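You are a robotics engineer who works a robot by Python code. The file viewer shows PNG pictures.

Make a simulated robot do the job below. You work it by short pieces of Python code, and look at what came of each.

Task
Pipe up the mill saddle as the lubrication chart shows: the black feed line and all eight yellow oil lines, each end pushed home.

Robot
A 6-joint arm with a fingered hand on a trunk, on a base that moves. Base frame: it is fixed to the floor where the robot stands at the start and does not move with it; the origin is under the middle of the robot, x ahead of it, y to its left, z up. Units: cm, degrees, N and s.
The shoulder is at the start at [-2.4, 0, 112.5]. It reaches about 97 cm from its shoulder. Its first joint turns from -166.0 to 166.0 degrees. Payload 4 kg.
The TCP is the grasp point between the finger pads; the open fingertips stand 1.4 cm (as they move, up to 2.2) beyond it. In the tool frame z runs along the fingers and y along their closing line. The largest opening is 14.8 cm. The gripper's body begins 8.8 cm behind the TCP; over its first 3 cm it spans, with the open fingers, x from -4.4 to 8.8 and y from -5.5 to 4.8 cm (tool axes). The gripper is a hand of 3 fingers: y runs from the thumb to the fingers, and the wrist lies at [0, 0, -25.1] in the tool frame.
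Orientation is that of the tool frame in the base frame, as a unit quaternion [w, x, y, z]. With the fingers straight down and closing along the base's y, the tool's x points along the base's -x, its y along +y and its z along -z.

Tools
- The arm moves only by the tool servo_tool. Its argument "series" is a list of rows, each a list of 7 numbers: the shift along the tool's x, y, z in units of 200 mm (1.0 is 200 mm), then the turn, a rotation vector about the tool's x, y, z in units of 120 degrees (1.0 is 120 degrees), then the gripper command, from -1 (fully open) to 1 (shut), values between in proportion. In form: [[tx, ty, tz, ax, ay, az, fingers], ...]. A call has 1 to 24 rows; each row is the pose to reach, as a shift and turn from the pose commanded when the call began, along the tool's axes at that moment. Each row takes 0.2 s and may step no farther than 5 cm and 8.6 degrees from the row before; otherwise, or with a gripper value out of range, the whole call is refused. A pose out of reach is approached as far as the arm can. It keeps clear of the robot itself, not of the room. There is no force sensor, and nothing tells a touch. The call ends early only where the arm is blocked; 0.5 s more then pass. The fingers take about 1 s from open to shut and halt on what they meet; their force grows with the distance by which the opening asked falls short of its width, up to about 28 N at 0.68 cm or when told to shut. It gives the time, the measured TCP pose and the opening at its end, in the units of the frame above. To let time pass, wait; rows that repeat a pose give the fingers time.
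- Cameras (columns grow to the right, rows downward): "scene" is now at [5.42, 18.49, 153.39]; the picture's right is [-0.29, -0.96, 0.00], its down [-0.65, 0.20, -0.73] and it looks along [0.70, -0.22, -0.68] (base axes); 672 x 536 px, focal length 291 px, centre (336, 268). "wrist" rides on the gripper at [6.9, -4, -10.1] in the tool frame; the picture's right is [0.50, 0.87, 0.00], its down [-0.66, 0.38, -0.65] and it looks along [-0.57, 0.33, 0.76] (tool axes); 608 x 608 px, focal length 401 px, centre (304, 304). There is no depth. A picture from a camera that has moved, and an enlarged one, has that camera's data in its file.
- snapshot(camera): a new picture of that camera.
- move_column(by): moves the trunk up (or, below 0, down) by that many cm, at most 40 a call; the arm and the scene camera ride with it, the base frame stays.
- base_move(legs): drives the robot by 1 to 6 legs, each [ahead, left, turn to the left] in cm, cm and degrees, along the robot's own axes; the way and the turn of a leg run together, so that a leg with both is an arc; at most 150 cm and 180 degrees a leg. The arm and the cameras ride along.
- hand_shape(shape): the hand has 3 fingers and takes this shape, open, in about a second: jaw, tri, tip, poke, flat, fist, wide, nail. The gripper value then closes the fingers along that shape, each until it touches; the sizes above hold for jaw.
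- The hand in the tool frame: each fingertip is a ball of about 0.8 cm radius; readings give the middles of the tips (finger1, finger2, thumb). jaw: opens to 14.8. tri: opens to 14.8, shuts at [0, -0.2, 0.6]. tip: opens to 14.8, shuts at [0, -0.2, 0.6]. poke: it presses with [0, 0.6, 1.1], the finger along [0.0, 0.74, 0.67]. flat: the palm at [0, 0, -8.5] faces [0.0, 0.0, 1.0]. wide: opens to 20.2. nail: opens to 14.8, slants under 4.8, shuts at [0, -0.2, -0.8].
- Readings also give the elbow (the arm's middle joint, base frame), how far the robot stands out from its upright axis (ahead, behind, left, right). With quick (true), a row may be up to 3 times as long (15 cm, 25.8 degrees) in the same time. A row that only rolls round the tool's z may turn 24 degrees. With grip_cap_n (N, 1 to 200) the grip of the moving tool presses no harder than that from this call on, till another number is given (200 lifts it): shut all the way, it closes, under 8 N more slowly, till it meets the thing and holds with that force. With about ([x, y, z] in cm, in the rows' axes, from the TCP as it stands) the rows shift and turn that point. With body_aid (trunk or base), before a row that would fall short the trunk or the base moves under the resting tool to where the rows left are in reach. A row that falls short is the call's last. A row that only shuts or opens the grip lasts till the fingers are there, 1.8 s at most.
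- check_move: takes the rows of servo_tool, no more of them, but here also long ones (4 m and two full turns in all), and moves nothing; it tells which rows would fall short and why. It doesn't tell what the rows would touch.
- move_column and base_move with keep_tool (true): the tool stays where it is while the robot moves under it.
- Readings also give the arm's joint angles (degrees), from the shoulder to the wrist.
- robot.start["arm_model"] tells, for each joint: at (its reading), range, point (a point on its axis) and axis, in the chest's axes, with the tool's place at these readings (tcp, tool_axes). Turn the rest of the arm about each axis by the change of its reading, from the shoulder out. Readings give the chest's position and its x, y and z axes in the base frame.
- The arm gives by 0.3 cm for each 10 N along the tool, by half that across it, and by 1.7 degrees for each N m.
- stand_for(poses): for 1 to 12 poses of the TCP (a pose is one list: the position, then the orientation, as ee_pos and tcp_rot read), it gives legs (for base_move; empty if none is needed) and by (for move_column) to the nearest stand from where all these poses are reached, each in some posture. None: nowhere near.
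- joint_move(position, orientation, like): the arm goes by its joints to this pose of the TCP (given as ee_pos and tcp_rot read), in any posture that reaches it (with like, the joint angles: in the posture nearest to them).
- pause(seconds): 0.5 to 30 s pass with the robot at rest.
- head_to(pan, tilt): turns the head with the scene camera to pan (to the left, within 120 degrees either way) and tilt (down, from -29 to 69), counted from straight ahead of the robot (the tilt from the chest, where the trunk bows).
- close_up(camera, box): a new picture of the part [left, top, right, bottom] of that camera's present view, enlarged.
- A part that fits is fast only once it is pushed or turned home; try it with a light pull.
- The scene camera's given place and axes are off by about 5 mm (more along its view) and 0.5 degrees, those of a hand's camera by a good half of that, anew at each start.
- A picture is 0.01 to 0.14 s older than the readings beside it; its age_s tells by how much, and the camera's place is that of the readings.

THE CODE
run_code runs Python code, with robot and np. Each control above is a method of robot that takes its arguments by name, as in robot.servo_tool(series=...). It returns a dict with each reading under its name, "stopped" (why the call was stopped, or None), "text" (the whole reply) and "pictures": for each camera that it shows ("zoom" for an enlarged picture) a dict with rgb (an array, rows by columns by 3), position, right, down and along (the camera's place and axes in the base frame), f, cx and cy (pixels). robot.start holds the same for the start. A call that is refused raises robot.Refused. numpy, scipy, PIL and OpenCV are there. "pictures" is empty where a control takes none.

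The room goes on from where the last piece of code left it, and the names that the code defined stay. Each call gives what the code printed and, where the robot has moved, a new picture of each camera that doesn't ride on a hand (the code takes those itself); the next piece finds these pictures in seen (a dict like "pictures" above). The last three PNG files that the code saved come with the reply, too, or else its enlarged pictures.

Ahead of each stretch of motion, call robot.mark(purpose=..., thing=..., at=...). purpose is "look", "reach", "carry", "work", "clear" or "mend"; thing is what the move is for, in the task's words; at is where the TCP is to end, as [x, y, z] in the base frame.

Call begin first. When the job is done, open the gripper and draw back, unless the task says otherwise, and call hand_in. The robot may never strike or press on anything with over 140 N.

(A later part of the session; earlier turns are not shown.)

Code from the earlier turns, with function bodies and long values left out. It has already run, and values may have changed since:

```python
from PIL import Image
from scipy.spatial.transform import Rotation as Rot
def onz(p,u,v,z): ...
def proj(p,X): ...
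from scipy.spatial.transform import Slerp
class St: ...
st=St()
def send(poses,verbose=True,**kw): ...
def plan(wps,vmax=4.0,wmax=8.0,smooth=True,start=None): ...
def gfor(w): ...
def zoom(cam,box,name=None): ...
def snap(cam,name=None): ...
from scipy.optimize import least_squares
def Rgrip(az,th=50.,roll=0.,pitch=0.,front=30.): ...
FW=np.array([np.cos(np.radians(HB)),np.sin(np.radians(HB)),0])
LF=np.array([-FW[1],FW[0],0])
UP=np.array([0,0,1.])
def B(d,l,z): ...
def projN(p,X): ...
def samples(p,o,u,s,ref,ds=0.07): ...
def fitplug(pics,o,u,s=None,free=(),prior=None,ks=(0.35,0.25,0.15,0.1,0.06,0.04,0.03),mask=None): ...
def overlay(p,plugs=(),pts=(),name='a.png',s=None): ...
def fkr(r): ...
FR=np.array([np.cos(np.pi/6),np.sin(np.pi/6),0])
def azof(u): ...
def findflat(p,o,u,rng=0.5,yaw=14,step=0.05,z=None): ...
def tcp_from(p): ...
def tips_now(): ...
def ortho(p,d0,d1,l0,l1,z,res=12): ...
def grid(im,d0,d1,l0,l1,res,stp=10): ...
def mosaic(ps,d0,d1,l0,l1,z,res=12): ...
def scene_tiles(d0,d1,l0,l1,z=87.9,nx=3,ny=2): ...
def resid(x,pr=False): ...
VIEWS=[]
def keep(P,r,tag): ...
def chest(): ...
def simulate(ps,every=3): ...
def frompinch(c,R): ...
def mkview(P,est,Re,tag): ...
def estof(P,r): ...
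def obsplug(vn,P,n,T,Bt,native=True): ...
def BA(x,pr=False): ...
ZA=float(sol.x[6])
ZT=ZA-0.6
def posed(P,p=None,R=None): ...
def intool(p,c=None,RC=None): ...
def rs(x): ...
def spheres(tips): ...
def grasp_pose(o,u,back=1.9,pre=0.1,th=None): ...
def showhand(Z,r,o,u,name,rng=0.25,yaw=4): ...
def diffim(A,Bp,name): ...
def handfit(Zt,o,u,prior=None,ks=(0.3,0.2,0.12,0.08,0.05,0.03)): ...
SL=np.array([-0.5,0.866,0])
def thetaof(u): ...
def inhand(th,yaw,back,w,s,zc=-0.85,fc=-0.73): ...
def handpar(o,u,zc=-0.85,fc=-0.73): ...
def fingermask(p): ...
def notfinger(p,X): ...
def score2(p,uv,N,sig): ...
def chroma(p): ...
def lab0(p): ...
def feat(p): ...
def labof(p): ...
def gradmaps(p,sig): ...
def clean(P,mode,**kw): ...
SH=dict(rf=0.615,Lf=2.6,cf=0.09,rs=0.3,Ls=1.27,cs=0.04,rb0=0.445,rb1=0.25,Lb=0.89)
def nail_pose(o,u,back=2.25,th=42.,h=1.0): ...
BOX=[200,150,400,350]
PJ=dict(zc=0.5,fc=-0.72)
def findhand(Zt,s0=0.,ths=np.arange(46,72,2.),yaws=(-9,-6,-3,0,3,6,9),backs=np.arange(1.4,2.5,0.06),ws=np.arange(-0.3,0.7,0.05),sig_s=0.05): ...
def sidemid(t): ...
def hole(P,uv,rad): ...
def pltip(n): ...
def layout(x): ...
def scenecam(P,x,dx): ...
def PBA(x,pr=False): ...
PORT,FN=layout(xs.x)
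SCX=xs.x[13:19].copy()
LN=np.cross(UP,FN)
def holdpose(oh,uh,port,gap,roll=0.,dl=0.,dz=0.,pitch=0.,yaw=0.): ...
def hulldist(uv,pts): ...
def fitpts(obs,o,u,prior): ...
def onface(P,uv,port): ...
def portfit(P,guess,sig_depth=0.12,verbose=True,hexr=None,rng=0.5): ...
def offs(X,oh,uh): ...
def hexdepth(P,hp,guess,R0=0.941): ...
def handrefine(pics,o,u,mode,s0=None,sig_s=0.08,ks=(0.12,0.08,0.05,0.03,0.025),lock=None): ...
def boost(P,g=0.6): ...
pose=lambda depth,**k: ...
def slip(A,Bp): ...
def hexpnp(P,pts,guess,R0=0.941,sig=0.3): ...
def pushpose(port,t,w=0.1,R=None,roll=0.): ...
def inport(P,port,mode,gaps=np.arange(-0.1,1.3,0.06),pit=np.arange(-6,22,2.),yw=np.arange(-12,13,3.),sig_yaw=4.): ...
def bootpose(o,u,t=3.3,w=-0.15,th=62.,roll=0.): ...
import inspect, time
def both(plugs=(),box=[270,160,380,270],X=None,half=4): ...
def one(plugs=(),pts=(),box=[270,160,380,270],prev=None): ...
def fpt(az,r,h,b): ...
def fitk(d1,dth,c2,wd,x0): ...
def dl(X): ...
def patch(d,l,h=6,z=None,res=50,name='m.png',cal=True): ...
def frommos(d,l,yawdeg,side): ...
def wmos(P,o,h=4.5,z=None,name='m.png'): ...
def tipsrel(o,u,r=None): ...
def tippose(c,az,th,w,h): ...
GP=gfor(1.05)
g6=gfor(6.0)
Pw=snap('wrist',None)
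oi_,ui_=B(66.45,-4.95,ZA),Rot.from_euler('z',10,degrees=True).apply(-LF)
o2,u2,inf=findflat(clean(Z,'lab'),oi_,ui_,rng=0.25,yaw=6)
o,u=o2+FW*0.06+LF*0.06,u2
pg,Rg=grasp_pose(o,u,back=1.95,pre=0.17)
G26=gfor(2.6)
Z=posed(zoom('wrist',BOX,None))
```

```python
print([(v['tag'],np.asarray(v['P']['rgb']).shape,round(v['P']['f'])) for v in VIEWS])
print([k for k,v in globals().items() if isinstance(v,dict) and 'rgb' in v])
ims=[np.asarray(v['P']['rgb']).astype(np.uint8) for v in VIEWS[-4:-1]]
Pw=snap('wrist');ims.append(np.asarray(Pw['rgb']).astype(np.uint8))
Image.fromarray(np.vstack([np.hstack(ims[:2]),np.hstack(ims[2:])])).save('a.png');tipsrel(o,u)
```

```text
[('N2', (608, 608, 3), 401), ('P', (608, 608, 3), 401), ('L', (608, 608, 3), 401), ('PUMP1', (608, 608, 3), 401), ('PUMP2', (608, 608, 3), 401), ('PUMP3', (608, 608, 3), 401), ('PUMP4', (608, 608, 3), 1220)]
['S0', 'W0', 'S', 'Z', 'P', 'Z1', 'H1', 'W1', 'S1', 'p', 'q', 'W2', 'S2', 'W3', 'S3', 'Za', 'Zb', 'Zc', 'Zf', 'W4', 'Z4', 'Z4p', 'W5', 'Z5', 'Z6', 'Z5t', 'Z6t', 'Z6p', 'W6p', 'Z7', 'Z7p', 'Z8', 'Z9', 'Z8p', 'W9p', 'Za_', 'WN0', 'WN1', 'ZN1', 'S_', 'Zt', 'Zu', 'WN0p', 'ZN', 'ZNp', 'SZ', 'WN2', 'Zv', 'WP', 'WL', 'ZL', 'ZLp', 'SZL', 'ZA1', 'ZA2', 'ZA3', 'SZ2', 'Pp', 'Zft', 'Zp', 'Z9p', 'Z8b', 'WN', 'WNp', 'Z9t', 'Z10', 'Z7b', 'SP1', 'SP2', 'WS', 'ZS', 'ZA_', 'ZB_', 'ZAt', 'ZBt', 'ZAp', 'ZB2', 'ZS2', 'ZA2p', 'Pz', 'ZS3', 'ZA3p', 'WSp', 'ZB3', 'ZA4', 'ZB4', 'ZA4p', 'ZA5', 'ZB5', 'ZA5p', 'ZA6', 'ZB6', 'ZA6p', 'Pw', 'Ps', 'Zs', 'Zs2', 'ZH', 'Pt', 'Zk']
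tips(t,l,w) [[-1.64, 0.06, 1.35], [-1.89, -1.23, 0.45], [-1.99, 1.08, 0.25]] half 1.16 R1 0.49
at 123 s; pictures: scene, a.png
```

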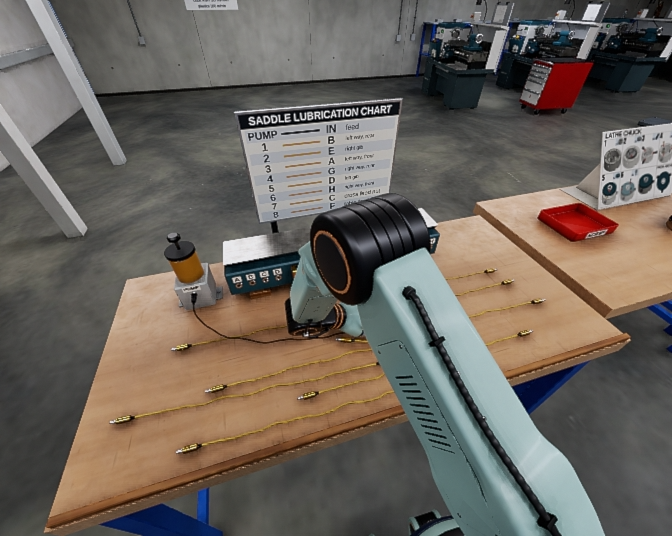

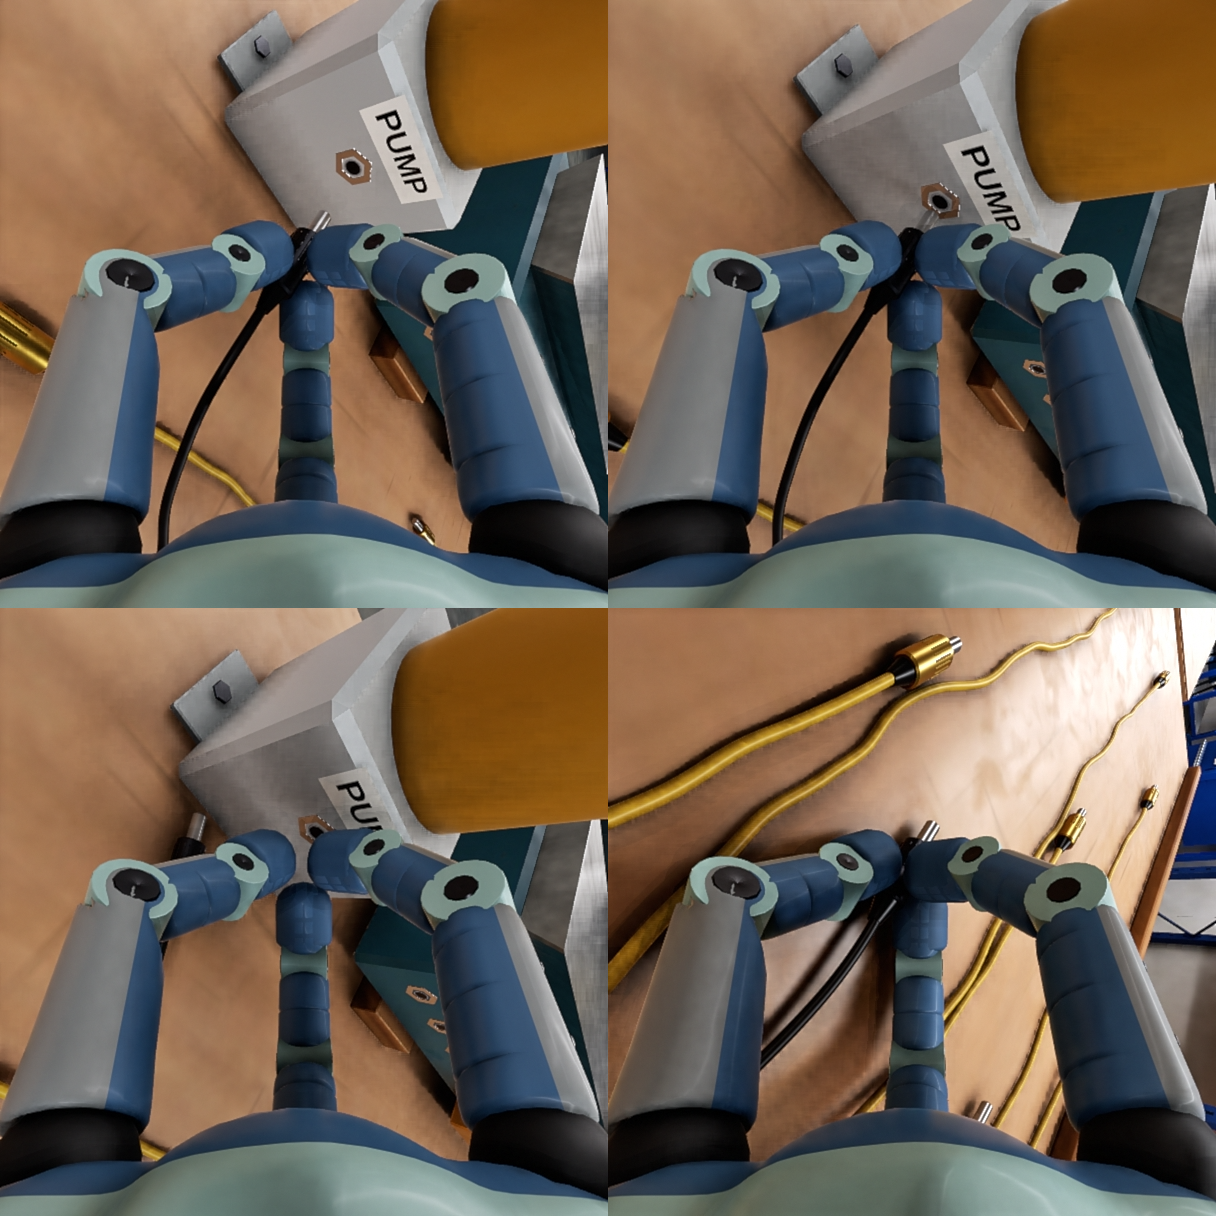

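```python
robot.mark(purpose='carry',thing='black feed line, free end to IN',at=(pg+UP*2).tolist())
oh0=Rg.inv().apply(o-pg);uh0=Rg.inv().apply(u)
r=send([(pg+UP*0.5,Rg,GP),(pg+UP*1.2,Rg,GP),(pg+UP*2.0,Rg,GP)])
ol=st.p+st.R.apply(oh0);tipsrel(ol,u)
Z=posed(zoom('wrist',BOX,None));overlay(Z,[(ol,u)],name='a.png')
```

```text
t 124.4 pos [65.27, -11.37, 91.5] w 0.97 tips [[1.09, 0.54, 0.59], [-1.11, 0.55, 0.58], [-0.03, -1.34, 0.56]] j [-16.3, 41.8, 0.0, 104.9, 109.9, -66.1, 31.8] stop None
  err [-0.15 -0.14 -0.16] [ 0.16  0.05 -0.12]
tips(t,l,w) [[-0.84, 0.03, 1.75], [-1.89, -1.13, 0.15], [-1.89, 1.07, 0.15]] half 1.1 R1 1.25
at 124 s; pictures: scene, a.png
```

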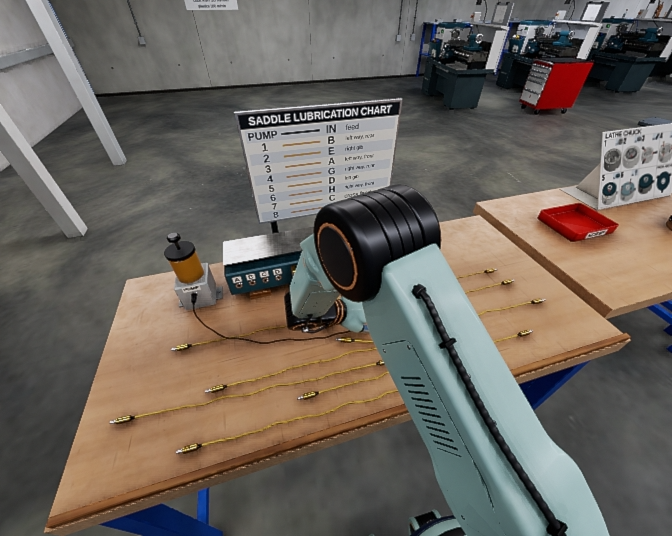

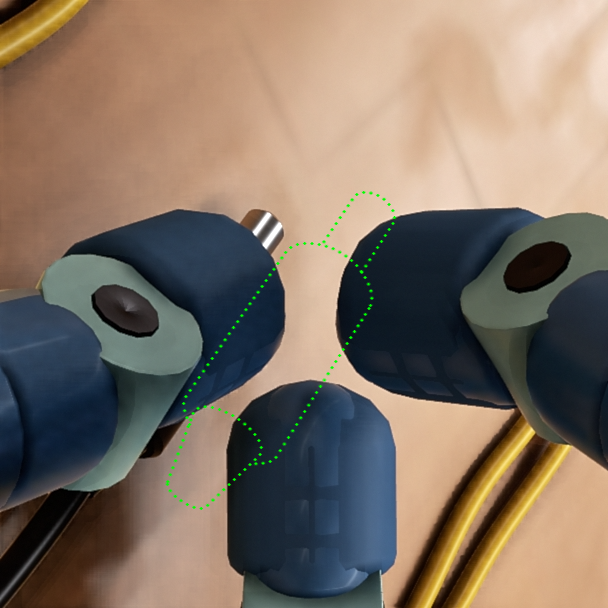

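```python
robot.mark(purpose='mend',thing='black feed line, free end (grip anew)',at=(pg+UP*0.9).tolist())
G20=gfor(2.1)
r=send([(pg+UP*1.6,Rg,G20),(pg+UP*0.9,Rg,G20)],grip_cap_n=200)
def est(r,P,wc=0.35):
    e=np.mean([np.array(r['ee_pos']),tcp_from(P)[0],fkr(r)[0]],0);return st.p*wc+e*(1-wc)
Z0=zoom('wrist',BOX,None);pe=est(r,Z0);print('est-cmd',pe-st.p)
Z=posed(Z0,pe)
o2,u2,inf=findflat(clean(Z,'lab'),o,u,rng=0.3,yaw=8);print(dl(o2),azof(u2),inf)
overlay(Z,[(o2,u2)],name='a.png');print(tips_now())
```

```text
t 125.2 pos [65.34, -11.31, 90.54] w 2.05 tips [[1.62, 0.9, 0.54], [-1.63, 0.86, 0.6], [0.05, -1.86, 0.52]] j [-16.3, 43.1, 0.0, 104.4, 109.5, -65.9, 32.7] stop None
  err [-0.08 -0.08 -0.02] [ 0.05  0.02 -0.28]
est-cmd [-0.04 -0.08 -0.02]
[67.08 -4.9  88.64] -82.6595194003055 {'n': 180, 'good': 44, 'rms': 0.007622232324788563, 'score': 0.294}
[[ 1.6   0.91  0.59]
 [-1.66  0.92  0.61]
 [-0.09 -1.76  0.64]]
at 125 s; pictures: scene, a.png
```

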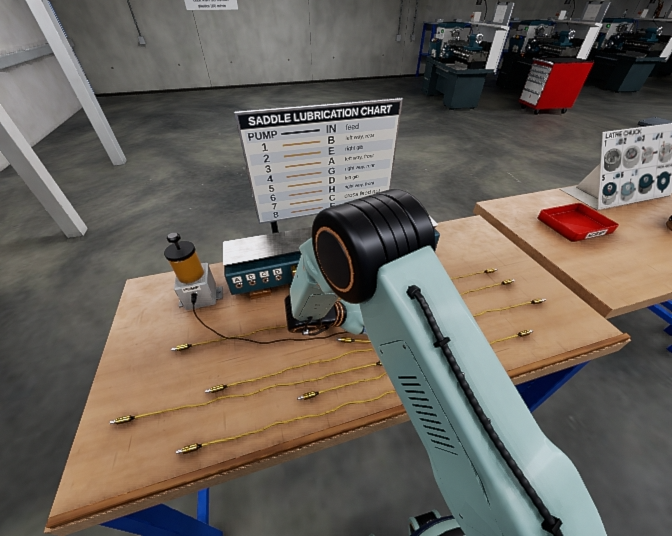

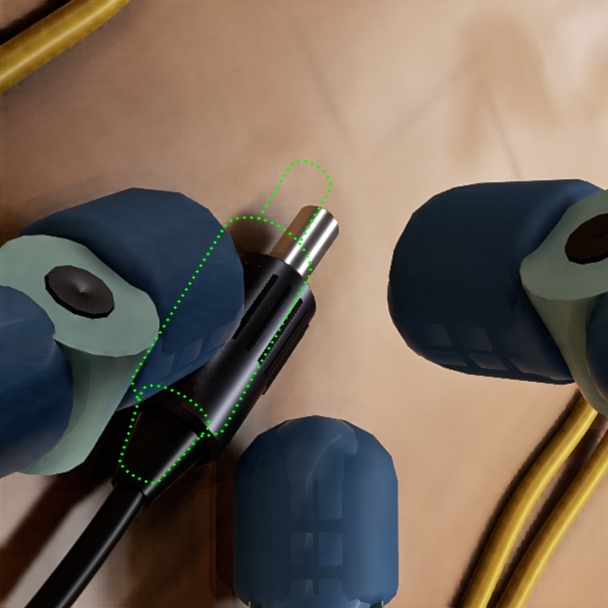

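```python
def findflat2(Z,o,u,mode='lab',rng=0.6,yaw=12):
    q=clean(Z,mode);l=np.cross(UP,u);res=[]
    for a in(-1,0,1):
        for b in(-1,0,1):
            oo,uu,inf=findflat(q,o+u*a*rng*0.67+l*b*rng*0.67,u,rng=rng/3+0.02,yaw=yaw);res.append((inf['good'],inf['score'],oo,uu))
    res.sort(key=lambda x:-x[0]);print('good',[x[0] for x in res],'score',res[0][1]);return res[0][2],res[0][3]
t0=time.time();o2,u2=findflat2(Z,o,u);print(dl(o2),azof(u2),time.time()-t0)
overlay(Z,[(o2,u2)],name='a.png');
```

```text
good [83, 55, 43, 42, 38, 37, 35, 32, 31] score 0.276
[66.64 -4.7  88.64] -88.2988244919487 1.6919207572937012
at 125 s; pictures: a.png
```

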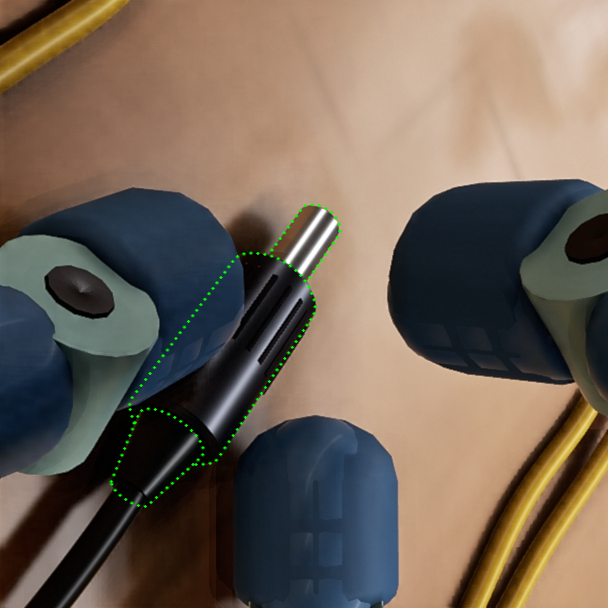

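```python
o,u=o2,u2
pg,Rg=grasp_pose(o,u,back=1.95,pre=0.17)
robot.mark(purpose='reach',thing='black feed line, free end',at=pg.tolist())
r=send([(pg+UP*0.3,Rg,G20),(pg,Rg,G20),(pg,Rg,GP)],grip_cap_n=4.5)
for i in range(4): tipsrel(o,u);time.sleep(0.2)
Z=posed(zoom('wrist',BOX,None));overlay(Z,[(o,u)],name='a.png');
```

```text
t 126.7 pos [65.32, -11.34, 89.78] w 1.25 tips [[0.83, 0.56, 0.31], [-0.97, 0.88, 0.52], [0.06, -1.34, 0.48]] j [-16.2, 44.3, 0.0, 103.5, 109.7, -65.9, 33.2] stop None
  err [-0.1  -0.1   0.12] [ 0.15 -0.15  0.27]
tips(t,l,w) [[-1.25, -0.05, 1.65], [-1.89, -1.23, 0.35], [-1.92, 1.07, 0.15]] half 1.16 R1 0.95
tips(t,l,w) [[-1.25, -0.05, 1.65], [-1.89, -1.23, 0.35], [-1.92, 1.07, 0.15]] half 1.16 R1 0.95
tips(t,l,w) [[-1.25, -0.05, 1.65], [-1.89, -1.23, 0.35], [-1.92, 1.07, 0.15]] half 1.16 R1 0.95
tips(t,l,w) [[-1.25, -0.05, 1.65], [-1.89, -1.23, 0.35], [-1.92, 1.07, 0.15]] half 1.16 R1 0.95
at 127 s; pictures: scene, a.png
```

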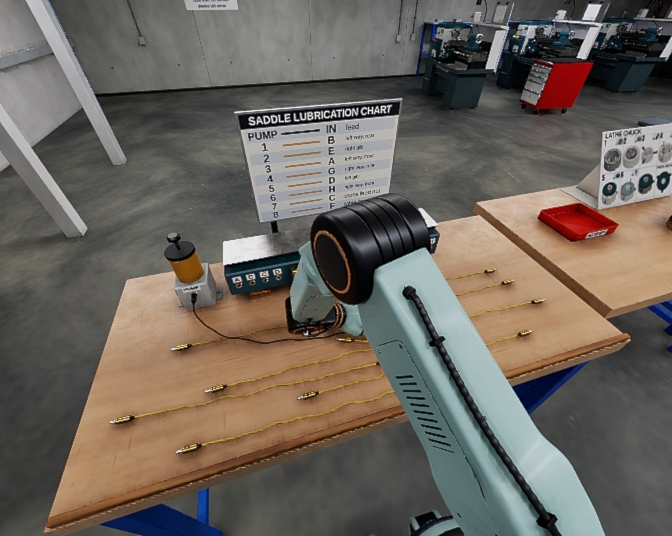

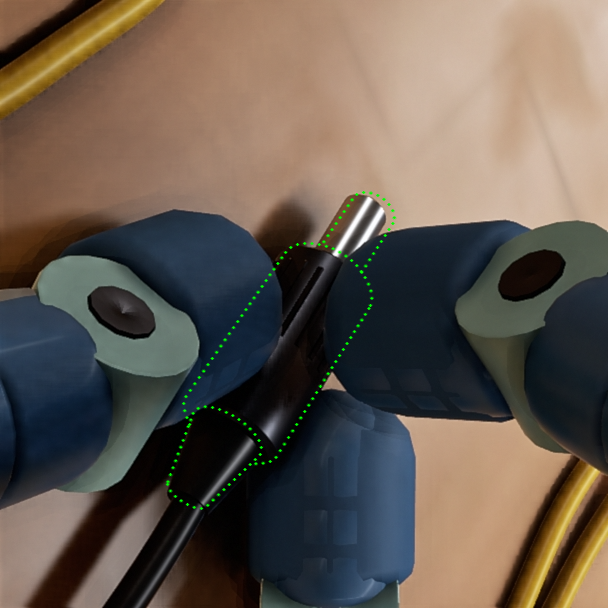

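```python
robot.mark(purpose='carry',thing='black feed line, free end to IN',at=(pg+UP*2).tolist())
oh0=Rg.inv().apply(o-pg);uh0=Rg.inv().apply(u)
r=send([(pg+UP*0.5,Rg,GP),(pg+UP*1.2,Rg,GP),(pg+UP*2.0,Rg,GP)])
ol=st.p+st.R.apply(oh0);tipsrel(ol,u)
Z=posed(zoom('wrist',BOX,None));overlay(Z,[(ol,u)],name='a.png');
```

```text
t 127.7 pos [65.33, -11.37, 91.77] w 1.31 tips [[0.87, 0.49, 0.43], [-1.17, 0.7, 0.51], [0.05, -1.39, 0.58]] j [-16.4, 41.7, 0.0, 104.4, 110.6, -66.6, 31.4] stop None
  err [-0.09 -0.13  0.11] [ 0.2  -0.06  0.23]
tips(t,l,w) [[-1.15, -0.05, 1.65], [-1.98, -1.22, 0.15], [-1.91, 1.17, 0.05]] half 1.2 R1 1.0
at 128 s; pictures: scene, a.png
```

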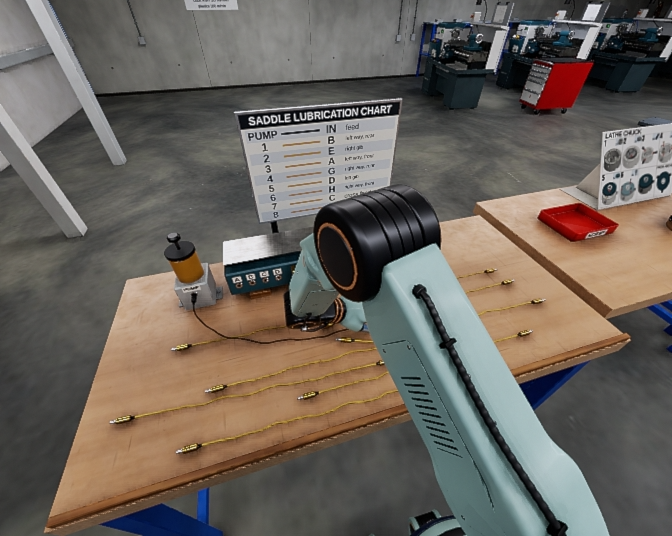

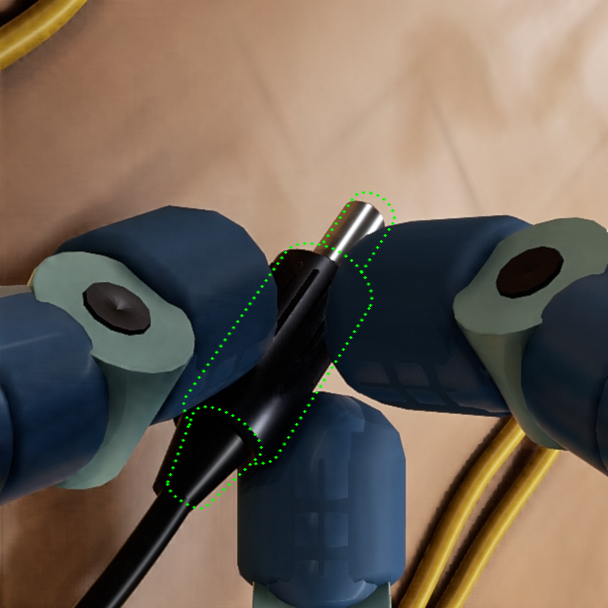

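```python
def handfit(o0,u0,mode,box=[240,185,380,325],name='a.png',show_=True,search=True):
    t=tips_now();mid_=(t[1]+t[2])/2;s0=float(mid_@SL)
    Zt=intool(zoom('wrist',box,None));hp0=handpar(o0,u0,**PJ)
    best=None;q=clean(Zt,mode);cands=[]
    if search:
        for th in hp0[0]+np.arange(-10,11,2.5):
            for y in hp0[1]+np.arange(-7.5,8,2.5):
                oo,uu=inhand(th,y,hp0[2],hp0[3],s0,**PJ);I,J,Wt,N,X=samples(q,oo,uu,SH,np.array([1,-1,0.]),0.1)
                tt=np.radians(th);up=FR*np.sin(tt)-np.array([0,0,np.cos(tt)])
                Bk,Ww=[a.ravel() for a in np.meshgrid(np.arange(-0.4,0.41,0.05),np.arange(-0.3,0.31,0.04))];D=np.outer(Bk,uu)-np.outer(Ww,up)
                s=score2(q,projN(q,X[None]+D[:,None]),N,3.0);i=s.argmax();cands.append((s[i],oo+D[i],uu))
        cands.sort(key=lambda c:-c[0]);cands=cands[:5]
    cands.append((0,o0,u0));out=[]
    for s,oo,uu in cands:
        o1,u1,inf=handrefine([Zt],oo,uu,mode,s0=s0,sig_s=0.05,ks=(0.06,0.04,0.03,0.025));out.append((inf['good'],o1,u1,inf))
    out.sort(key=lambda c:-c[0]);g,o1,u1,inf=out[0]
    print('s0 %.2f'%s0,'th,yaw,back,w,s',np.round(handpar(o1,u1,**PJ),2),inf,[c[0] for c in out])
    im=overlay(Zt,[(o1,u1)],name=name);return o1,u1,Zt
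print(np.round(handpar(oh0,uh0,**PJ),2))
oh,uh,Zt=handfit(oh0,uh0,'black')
pS,RS=holdpose(oh,uh,PORT['IN'],gap=SH['Ls']+1.3)
mid=Slerp([0,1],Rot.concatenate([st.R,RS]))
wps=[(st.p+UP*6+LF*0.5,mid(0.08),GP),(B(69,5,104),mid(0.6),GP),(pS-FN*4+UP*3,RS,GP),(pS,RS,GP)]
ps=plan(wps,vmax=2.5,wmax=6);simulate(ps,5);print(dl(st.p),dl(pS))
```

```text
[58.2  -0.    1.97  0.13  0.  ]
s0 0.03 th,yaw,back,w,s [58.1   1.06  1.92  0.31  0.02] {'good': 75, 'spigot': 28, 'of': 80} [75, 75, 75, 43, 43, 42]
0 [-17.  40. 105. 110. -67.  30.] 0.0 
5 [-20.  25. 119.  95. -58.  26.] 0.0 
10 [-19.  16. 129.  67. -45.  29.] 0.0 
15 [-16.  25. 127.  22. -39.  49.] 0.0 
18 [-14.  32. 119.  21. -38.  49.] 0.0 
rows 19 max joint step 9.5
[66.33 -2.72 91.66] [77.93 15.17 94.99]
at 128 s; pictures: scene, a.png
```

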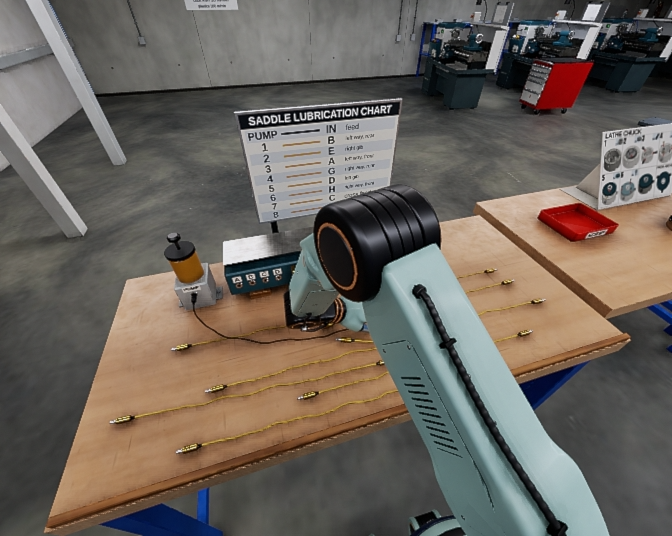

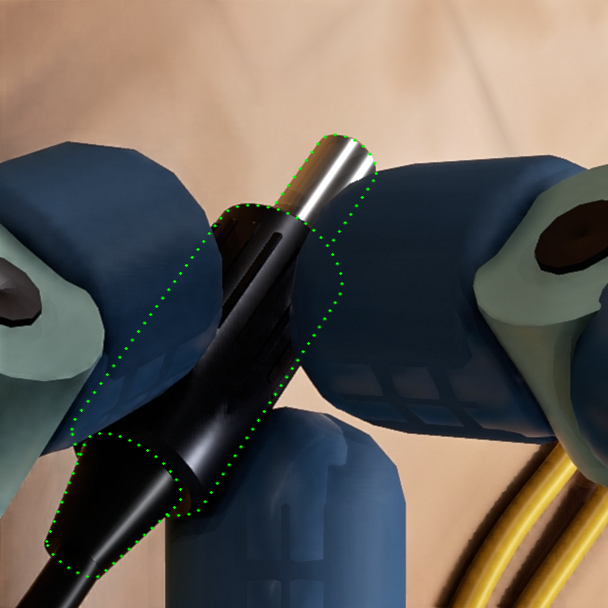

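```python
robot.mark(purpose='carry',thing='black feed line, free end to IN',at=pS.tolist())
r=send(ps)
Pw=snap('wrist');pe=est(r,Pw);print(pe-st.p)
oh,uh,Zt=handfit(oh,uh,'black')
overlay(posed(Pw,pe),pts=list(PORT.values()),name='w.png');
```

```text
t 132.0 pos [79.21, 4.99, 95.15] w 1.03 tips [[1.18, 0.74, 0.6], [-1.11, 0.7, 0.63], [0.07, -1.26, 0.61]] j [-14.3, 31.9, 0.0, 119.5, 20.2, -38.2, 49.4] stop None
  err [-0.02 -0.01  0.16] [0.03 0.07 0.09]
[-0.02 -0.08  0.08]
s0 -0.01 th,yaw,back,w,s [60.88 10.8   1.55  0.38 -0.01] {'good': 26, 'spigot': 2, 'of': 34} [26, 20, 18, 18, 17, 8]
at 132 s; pictures: scene, a.png, w.png
```

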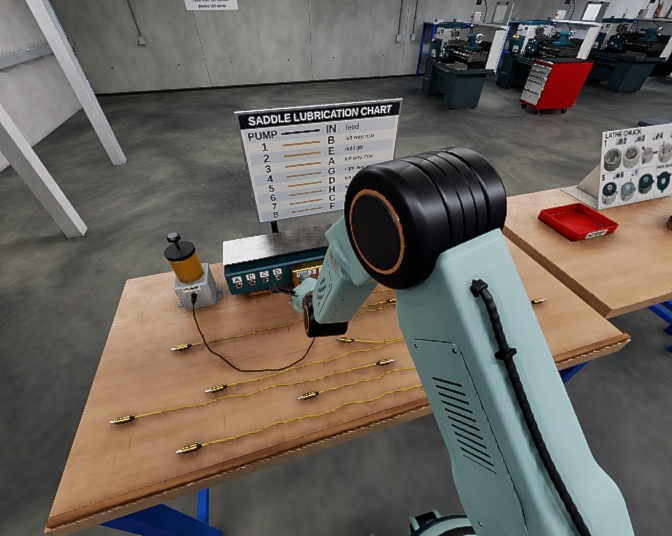

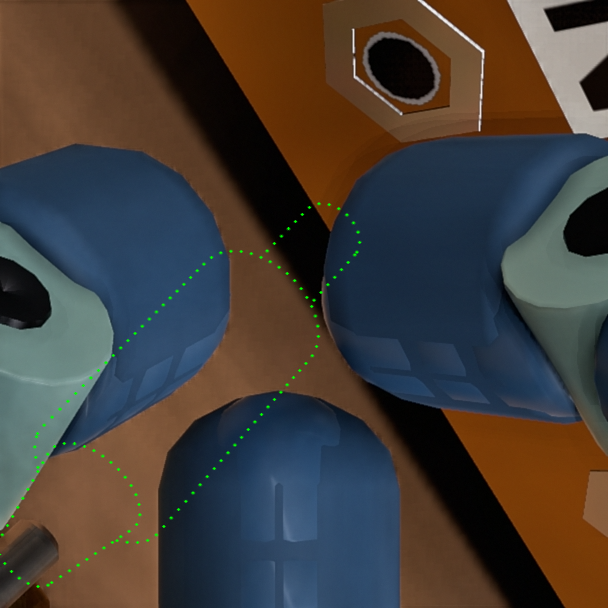

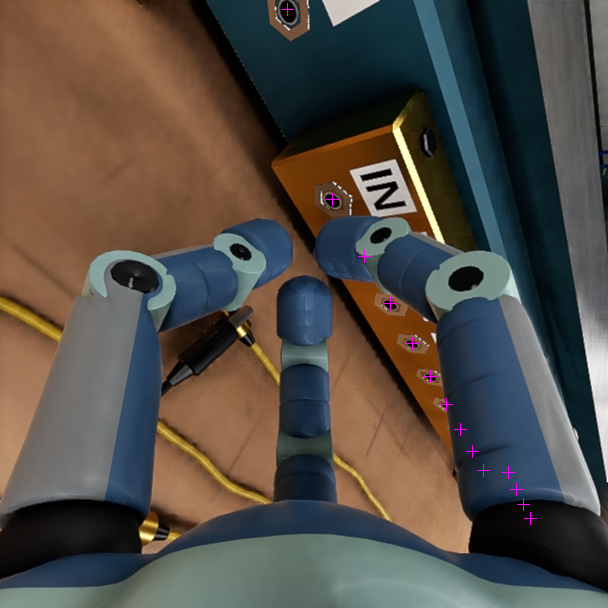

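```python
Pp=posed(Pw,pe)
Z=posed(zoom('wrist',[140,280,290,430],'z.png'),pe)
m=mosaic([Pp],66,86,0,26,ZT+0.5,36);Image.fromarray(np.asarray(m).astype(np.uint8)).save('m.png')
ps_=scene_tiles(44,88,-20,66);m=mosaic([scenecam(p,SCX,0) for p in ps_],44,88,-20,66,ZT+0.3);Image.fromarray(np.asarray(m).astype(np.uint8)).save('m2.png')
```

```text
at 132 s; pictures: z.png, m.png, m2.png
```

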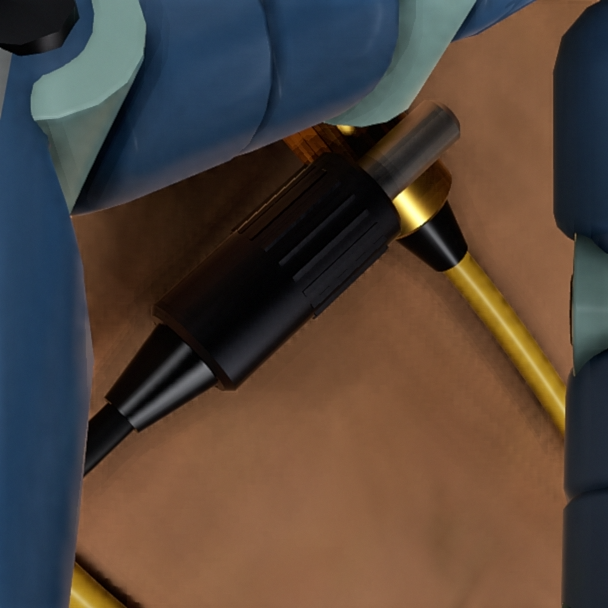

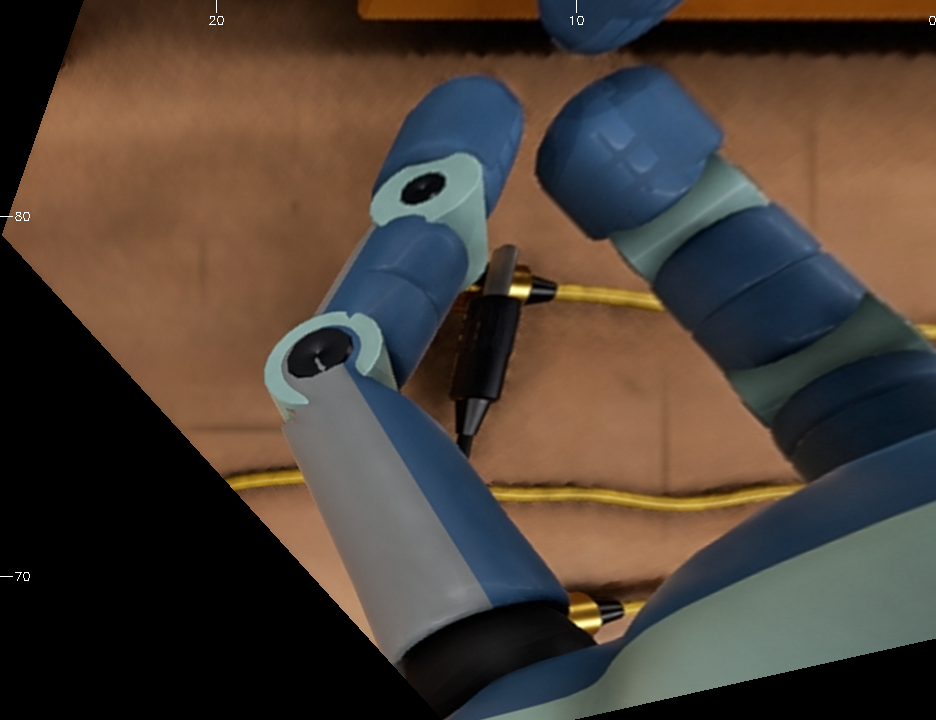

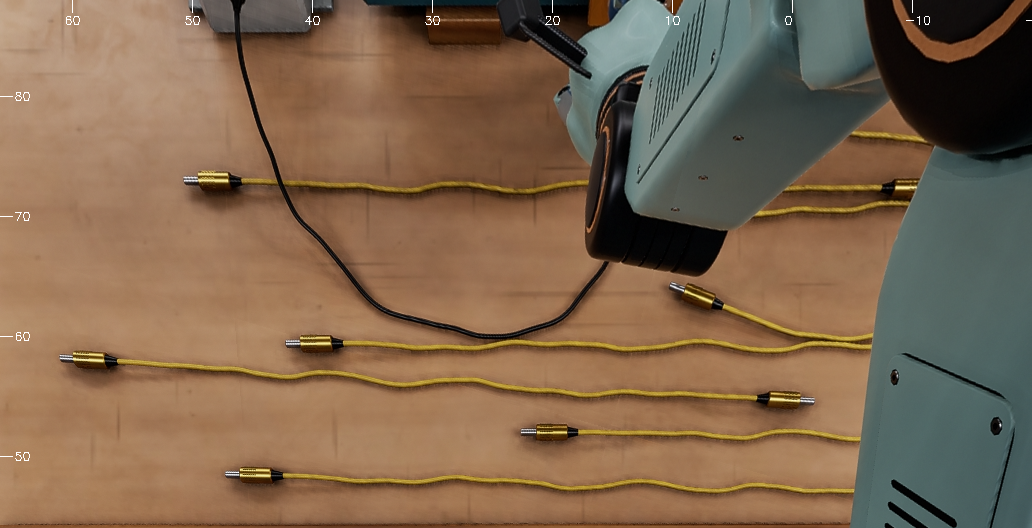

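```python
T_=onz(Z,445,118,ZT+1.75);B_=onz(Z,121,416,ZT+0.45);print(np.linalg.norm(T_-B_))
u=(T_-B_)/np.linalg.norm(T_-B_);o=T_-u*SH['Ls']
pri=lambda o,u:np.array([((o-u*2.52)[2]-0.615*np.sqrt(1-u[2]**2)-ZT+0.01)/0.02])
o,u,_,inf=fitplug([clean(Z,'lab')],o,u,prior=pri,ks=(0.15,0.1,0.06,0.04,0.03),mask=notfinger)
print(dl(o),azof(u),np.degrees(np.arcsin(u[2])),inf,'axis height at pinch',(o-u*1.95)[2]-ZT)
overlay(Z,[(o,u)],name='a.png');
```

```text
4.693948837534229
[77.39 12.71 89.26] -12.660999956211835 12.97213168702816 {'n': 192, 'good': 113, 'rms': 0.006277774107662114} axis height at pinch 0.7759704809602965
at 132 s; pictures: a.png
```

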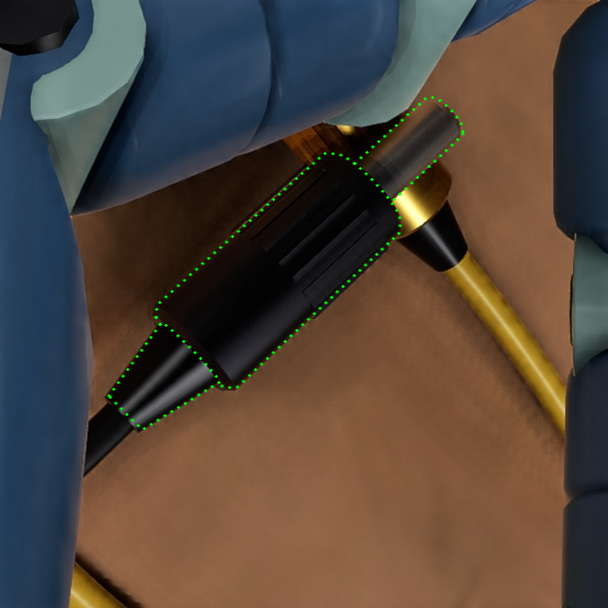

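```python
def grasp2(o,u,back=1.95,pre=0.25,th=58.):
    R=Rgrip(azof(u),th);c=np.array(o)-np.array(u)*back;c[2]=ZT+0.8-pre
    return c-R.apply(-0.72*FR+[0,0,0.55]),R
pg,Rg=grasp2(o,u,pre=0.12,th=59)
robot.mark(purpose='mend',thing='black feed line, dropped end',at=(pg+UP*1.1).tolist())
ps=plan([(pg+UP*3,Rg,G20),(pg+UP*1.1,Rg,G20)],vmax=2.0,start=(st.p,st.R,G20))
r=send(ps,grip_cap_n=200)
Z0=zoom('wrist',BOX,None);pe=est(r,Z0);Z1=posed(Z0,pe);print(pe-st.p)
pri2=lambda o,u:np.array([((o-u*2.52)[2]-0.615*np.sqrt(1-u[2]**2)-ZT-0.05)/0.05])
o2,u2,_,inf=fitplug([clean(Z1,'lab')],o,u,prior=pri2,ks=(0.2,0.15,0.1,0.06,0.04,0.03),mask=notfinger)
print(dl(o2),azof(u2),np.degrees(np.arcsin(u2[2])),inf,'axis height at pinch',(o2-u2*1.95)[2]-ZT)
overlay(Z1,[(o2,u2)],name='a.png');print(tips_now())
```

```text
t 133.3 pos [76.37, 3.11, 90.62] w 2.07 tips [[1.55, 0.93, 0.62], [-1.53, 0.87, 0.6], [0.02, -1.85, 0.62]] j [-15.4, 37.3, 0.0, 122.7, 26.3, -48.0, 51.3] stop None
  err [-0.06  0.04 -0.11] [ 0.02  0.29 -0.34]
[-0.01 -0.04 -0.05]
[77.43 12.74 89.33] -14.010539516028848 9.984198811677919 {'n': 183, 'good': 79, 'rms': 0.005368751810132356} axis height at pinch 0.9429245475201924
[[ 1.59  0.88  0.54]
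 [-1.63  0.91  0.6 ]
 [-0.04 -1.84  0.61]]
at 134 s; pictures: scene, a.png
```

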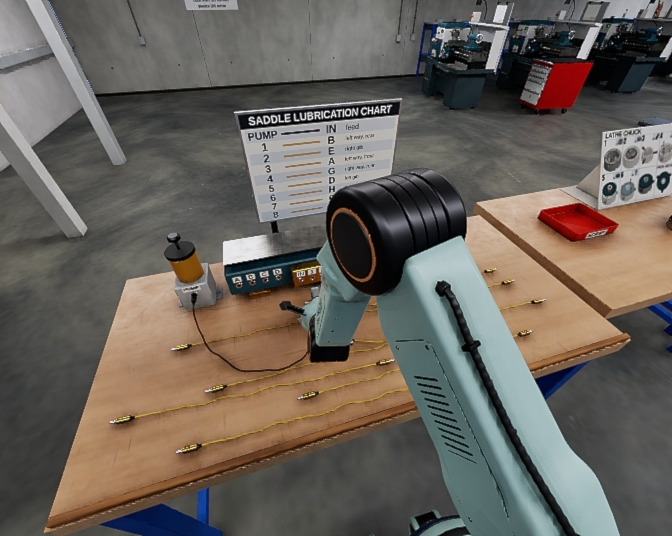

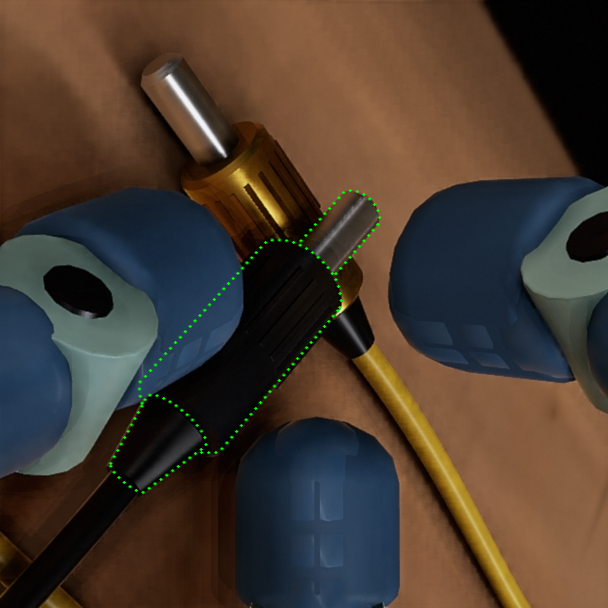

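```python
o,u=(o+2*o2)/3,(u+2*u2)/np.linalg.norm(u+2*u2)
pg,Rg=grasp2(o,u,back=1.9,pre=0.1,th=59)
robot.mark(purpose='reach',thing='black feed line, dropped end',at=pg.tolist())
r=send([(pg+UP*0.35,Rg,G20),(pg,Rg,G20),(pg,Rg,GP)],grip_cap_n=3)
time.sleep(0.3);tipsrel(o,u)
Z=posed(zoom('wrist',BOX,None));overlay(Z,[(o,u)],name='a.png');
```

```text
t 135.2 pos [76.45, 2.96, 89.7] w 1.27 tips [[1.07, 0.74, 0.53], [-1.19, 0.77, 0.64], [0.04, -1.25, 0.49]] j [-15.6, 38.8, 0.0, 122.0, 26.7, -48.9, 51.7] stop None
  err [-0.05 -0.16  0.05] [0.05 0.08 0.08]
tips(t,l,w) [[-0.72, 0.03, 1.26], [-1.82, -1.3, -0.16], [-1.99, 1.13, -0.13]] half 1.22 R1 1.17
at 135 s; pictures: scene, a.png
```

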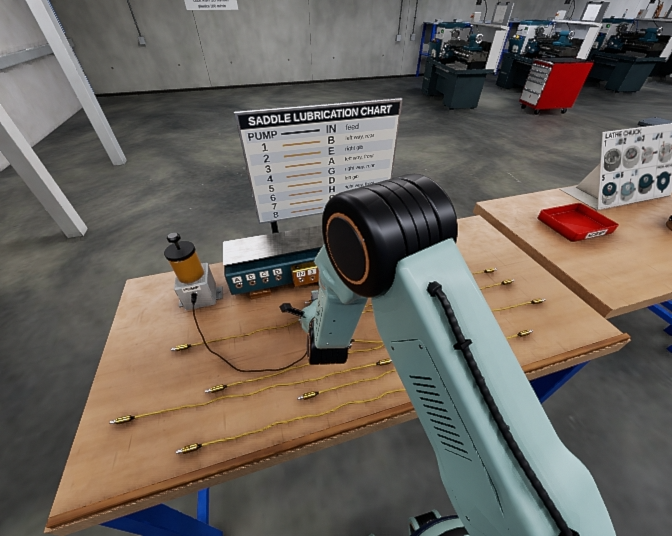

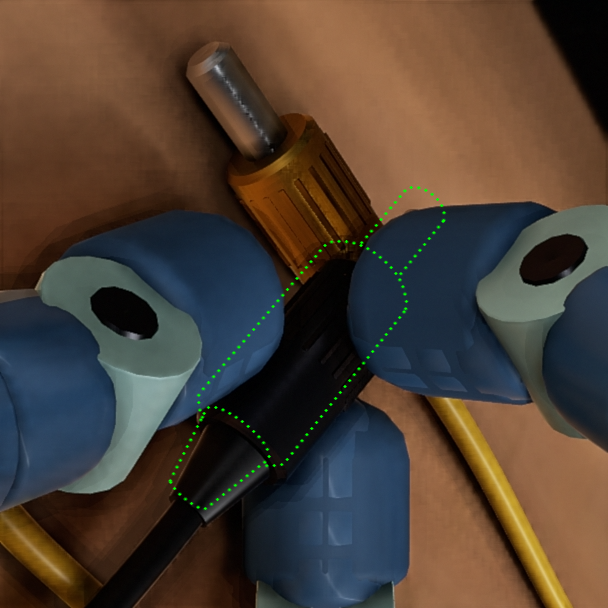

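```python
robot.mark(purpose='carry',thing='black feed line, free end to IN',at=(pg+UP*3).tolist())
oh0=Rg.inv().apply(o-pg);uh0=Rg.inv().apply(u);print(np.round(handpar(oh0,uh0,**PJ),2))
r=send([(pg+UP*0.6,Rg,GP),(pg+UP*1.6,Rg,GP),(pg+UP*2.6,Rg,GP)],verbose=False)
r=send([(pg+UP*3.4,Rg,GP),(pg+UP*3.8,Rg,GP)],grip_cap_n=6)
time.sleep(0.3)
oh,uh,Zt=handfit(oh0,uh0,'black');print(tips_now())
```

```text
[48.02 -0.    1.97 -0.16 -0.  ]
t 137.2 pos [76.57, 2.91, 93.36] w 1.28 tips [[0.93, 0.47, 0.44], [-1.09, 0.82, 0.59], [0.04, -1.25, 0.49]] j [-15.7, 33.1, 0.0, 123.3, 28.8, -44.9, 48.7] stop None
  err [ 0.07 -0.21 -0.09] [-0.03  0.3   0.14]
s0 0.09 th,yaw,back,w,s [57.22  0.72  1.75 -0.27  0.07] {'good': 48, 'spigot': 14, 'of': 58} [48, 46, 40, 40, 37, 10]
[[ 1.01  0.47  0.38]
 [-1.18  0.82  0.62]
 [-0.05 -1.33  0.47]]
at 137 s; pictures: scene, a.png
```

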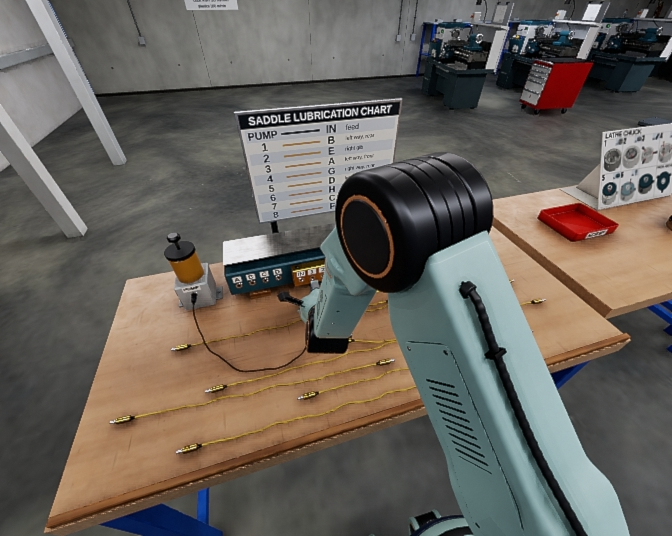

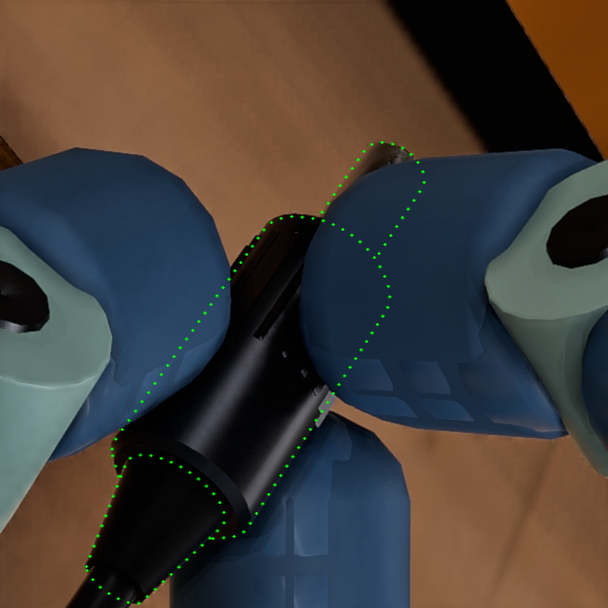

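```python
pS,RS=holdpose(oh,uh,PORT['IN'],gap=SH['Ls']+0.8)
robot.mark(purpose='carry',thing='black feed line, free end to IN',at=pS.tolist())
r=send(plan([(pS-FN*1.2+UP*0.1,RS,GP),(pS,RS,GP)],vmax=1.6,wmax=5))
def holeat(name,pe,X=None):
    X=PORT[name] if X is None else X
    Pw_=posed(dict(rgb=np.zeros((608,608,3)),f=401.,cx=304.,cy=304.),pe)
    c=np.array(proj(Pw_,X));z=(X-Pw_['position'])@Pw_['along']
    if z<2 or c.min()<15 or c.max()>593: return None
    h=max(51,1.2*401/z);c=np.clip(c,h,608-h);b=[c[0]-h,c[1]-h,c[0]+h,c[1]+h]
    Z=posed(zoom('wrist',[float(v) for v in b],None),pe);uv=proj(Z,X);sc=Z['f']/z
    hh=hole(Z,uv,0.28*sc)
    if hh is None: return None
    v=(X-Z['position']);v/=np.linalg.norm(v);exp=0.335*Z['f']/z*np.sqrt(abs(v@FN)*np.linalg.norm(X-Z['position'])/z)
    m=fingermask(Z);x,y=int(hh[0][0]),int(hh[0][1]);k=int(hh[1]*1.3)
    occ=m[max(0,y-k):y+k,max(0,x-k):x+k].mean()
    return dict(name=name,Z=Z,uv=hh[0],ratio=hh[1]/exp,occ=occ,X=X)
def holes(pe,names):
    out=[]
    for n in names:
        h=holeat(n,pe)
        if h is not None: out.append(h)
    return out
Pw=snap('wrist');pe=est(r,Pw);print(pe-st.p)
HS=holes(pe,['B','C','D','IN','1','2','3','4','5'])
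for h in HS: print(h['name'],round(h['ratio'],2),round(h['occ'],2),((onface(h['Z'],h['uv'],h['X'])-h['X'])@np.c_[LN,UP]).round(2))
oh,uh,Zt=handfit(oh,uh,'black')
overlay(posed(Pw,pe),pts=list(PORT.values()),name='w.png');
```

```text
t 139.2 pos [79.64, 5.04, 94.26] w 1.29 tips [[0.93, 0.47, 0.44], [-1.09, 0.82, 0.59], [0.04, -1.25, 0.49]] j [-14.4, 32.9, 0.0, 117.9, 21.4, -36.8, 48.9] stop None
  err [-0.28  0.07 -0.16] [0.34 0.04 0.09]
[-0.15  0.   -0.03]
IN 1.02 0.0 [0.02 0.08]
2 1.02 0.0 [0.07 0.12]
3 1.02 0.0 [0.09 0.13]
s0 0.06 th,yaw,back,w,s [57.41  0.49  1.74 -0.3   0.06] {'good': 57, 'spigot': 24, 'of': 58} [57, 57, 56, 54, 46, 33]
at 139 s; pictures: scene, a.png, w.png
```

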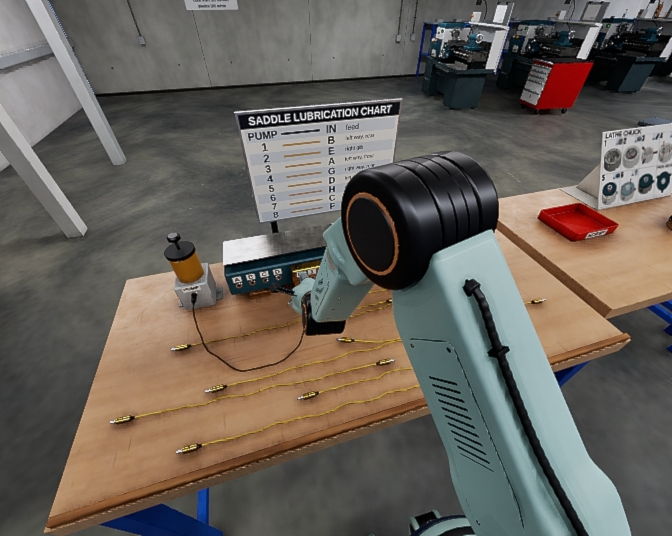

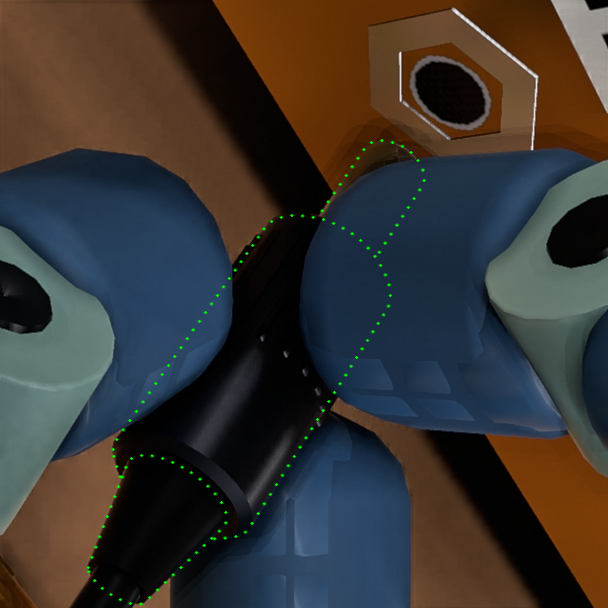

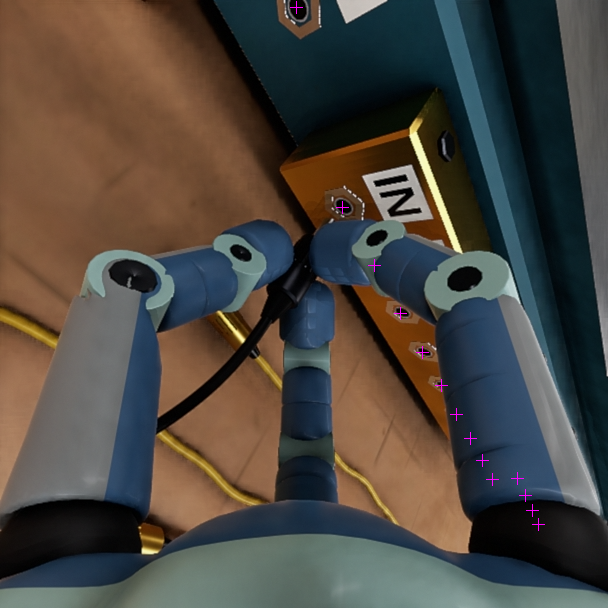

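```python
def solvehand(HS,pe,target,sig_p=0.13,sig_r=0.25):
    """true hand pose relative to the port table; returns p,R"""
    grp=lambda n:0 if n in('IN','1','2','3','4','5','6','7','8') else (1 if n in 'ABCD' else 2)
    def res(x):
        R=Rot.from_rotvec(x[3:],degrees=True)*st.R;out=[x[:3]/sig_p,x[3:]/sig_r]
        for h in HS:
            q=posed(h['Z'],pe+x[:3],R);z=(h['X']-q['position'])@q['along'];s=0.008 if grp(h['name'])==grp(target) else 0.08
            out.append((np.array(proj(q,h['X']))-h['uv'])*z/q['f']/s)
        return np.concatenate(out)
    s=least_squares(res,np.zeros(6));C=np.linalg.inv(s.jac.T@s.jac)
    print('dp',(s.x[:3]@np.c_[FN,LN,UP]).round(2),'dr',s.x[3:].round(2),'res',s.fun[6:].round(1).tolist())
    return pe+s.x[:3],Rot.from_rotvec(s.x[3:],degrees=True)*st.R
def tipoff(ph,Rh,oh,uh,X):
    d=ph+Rh.apply(oh+uh*SH['Ls'])-X;uw=Rh.apply(uh);v=np.array([d@FN,d@LN,d[2],np.degrees(uw@LN),np.degrees(uw[2])]);print('tip: depth %.2f left %.2f up %.2f yaw %.1f pitch %.1f'%tuple(v));return v
ph,Rh=solvehand(HS,pe,'IN');v=tipoff(ph,Rh,oh,uh,PORT['IN']);print('hand true-cmd',((ph-st.p)@np.c_[FN,LN,UP]).round(2))
```

```text
dp [-0.04  0.02 -0.04] dr [ 0.2  -0.01 -0.13] res [0.1, -0.2, 0.1, 0.3, -0.2, -0.1]
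tip: depth -1.01 left 0.02 up -0.05 yaw 0.1 pitch -0.2
hand true-cmd [-0.19  0.   -0.07]
at 139 s; pictures: none, as the robot has not moved
```

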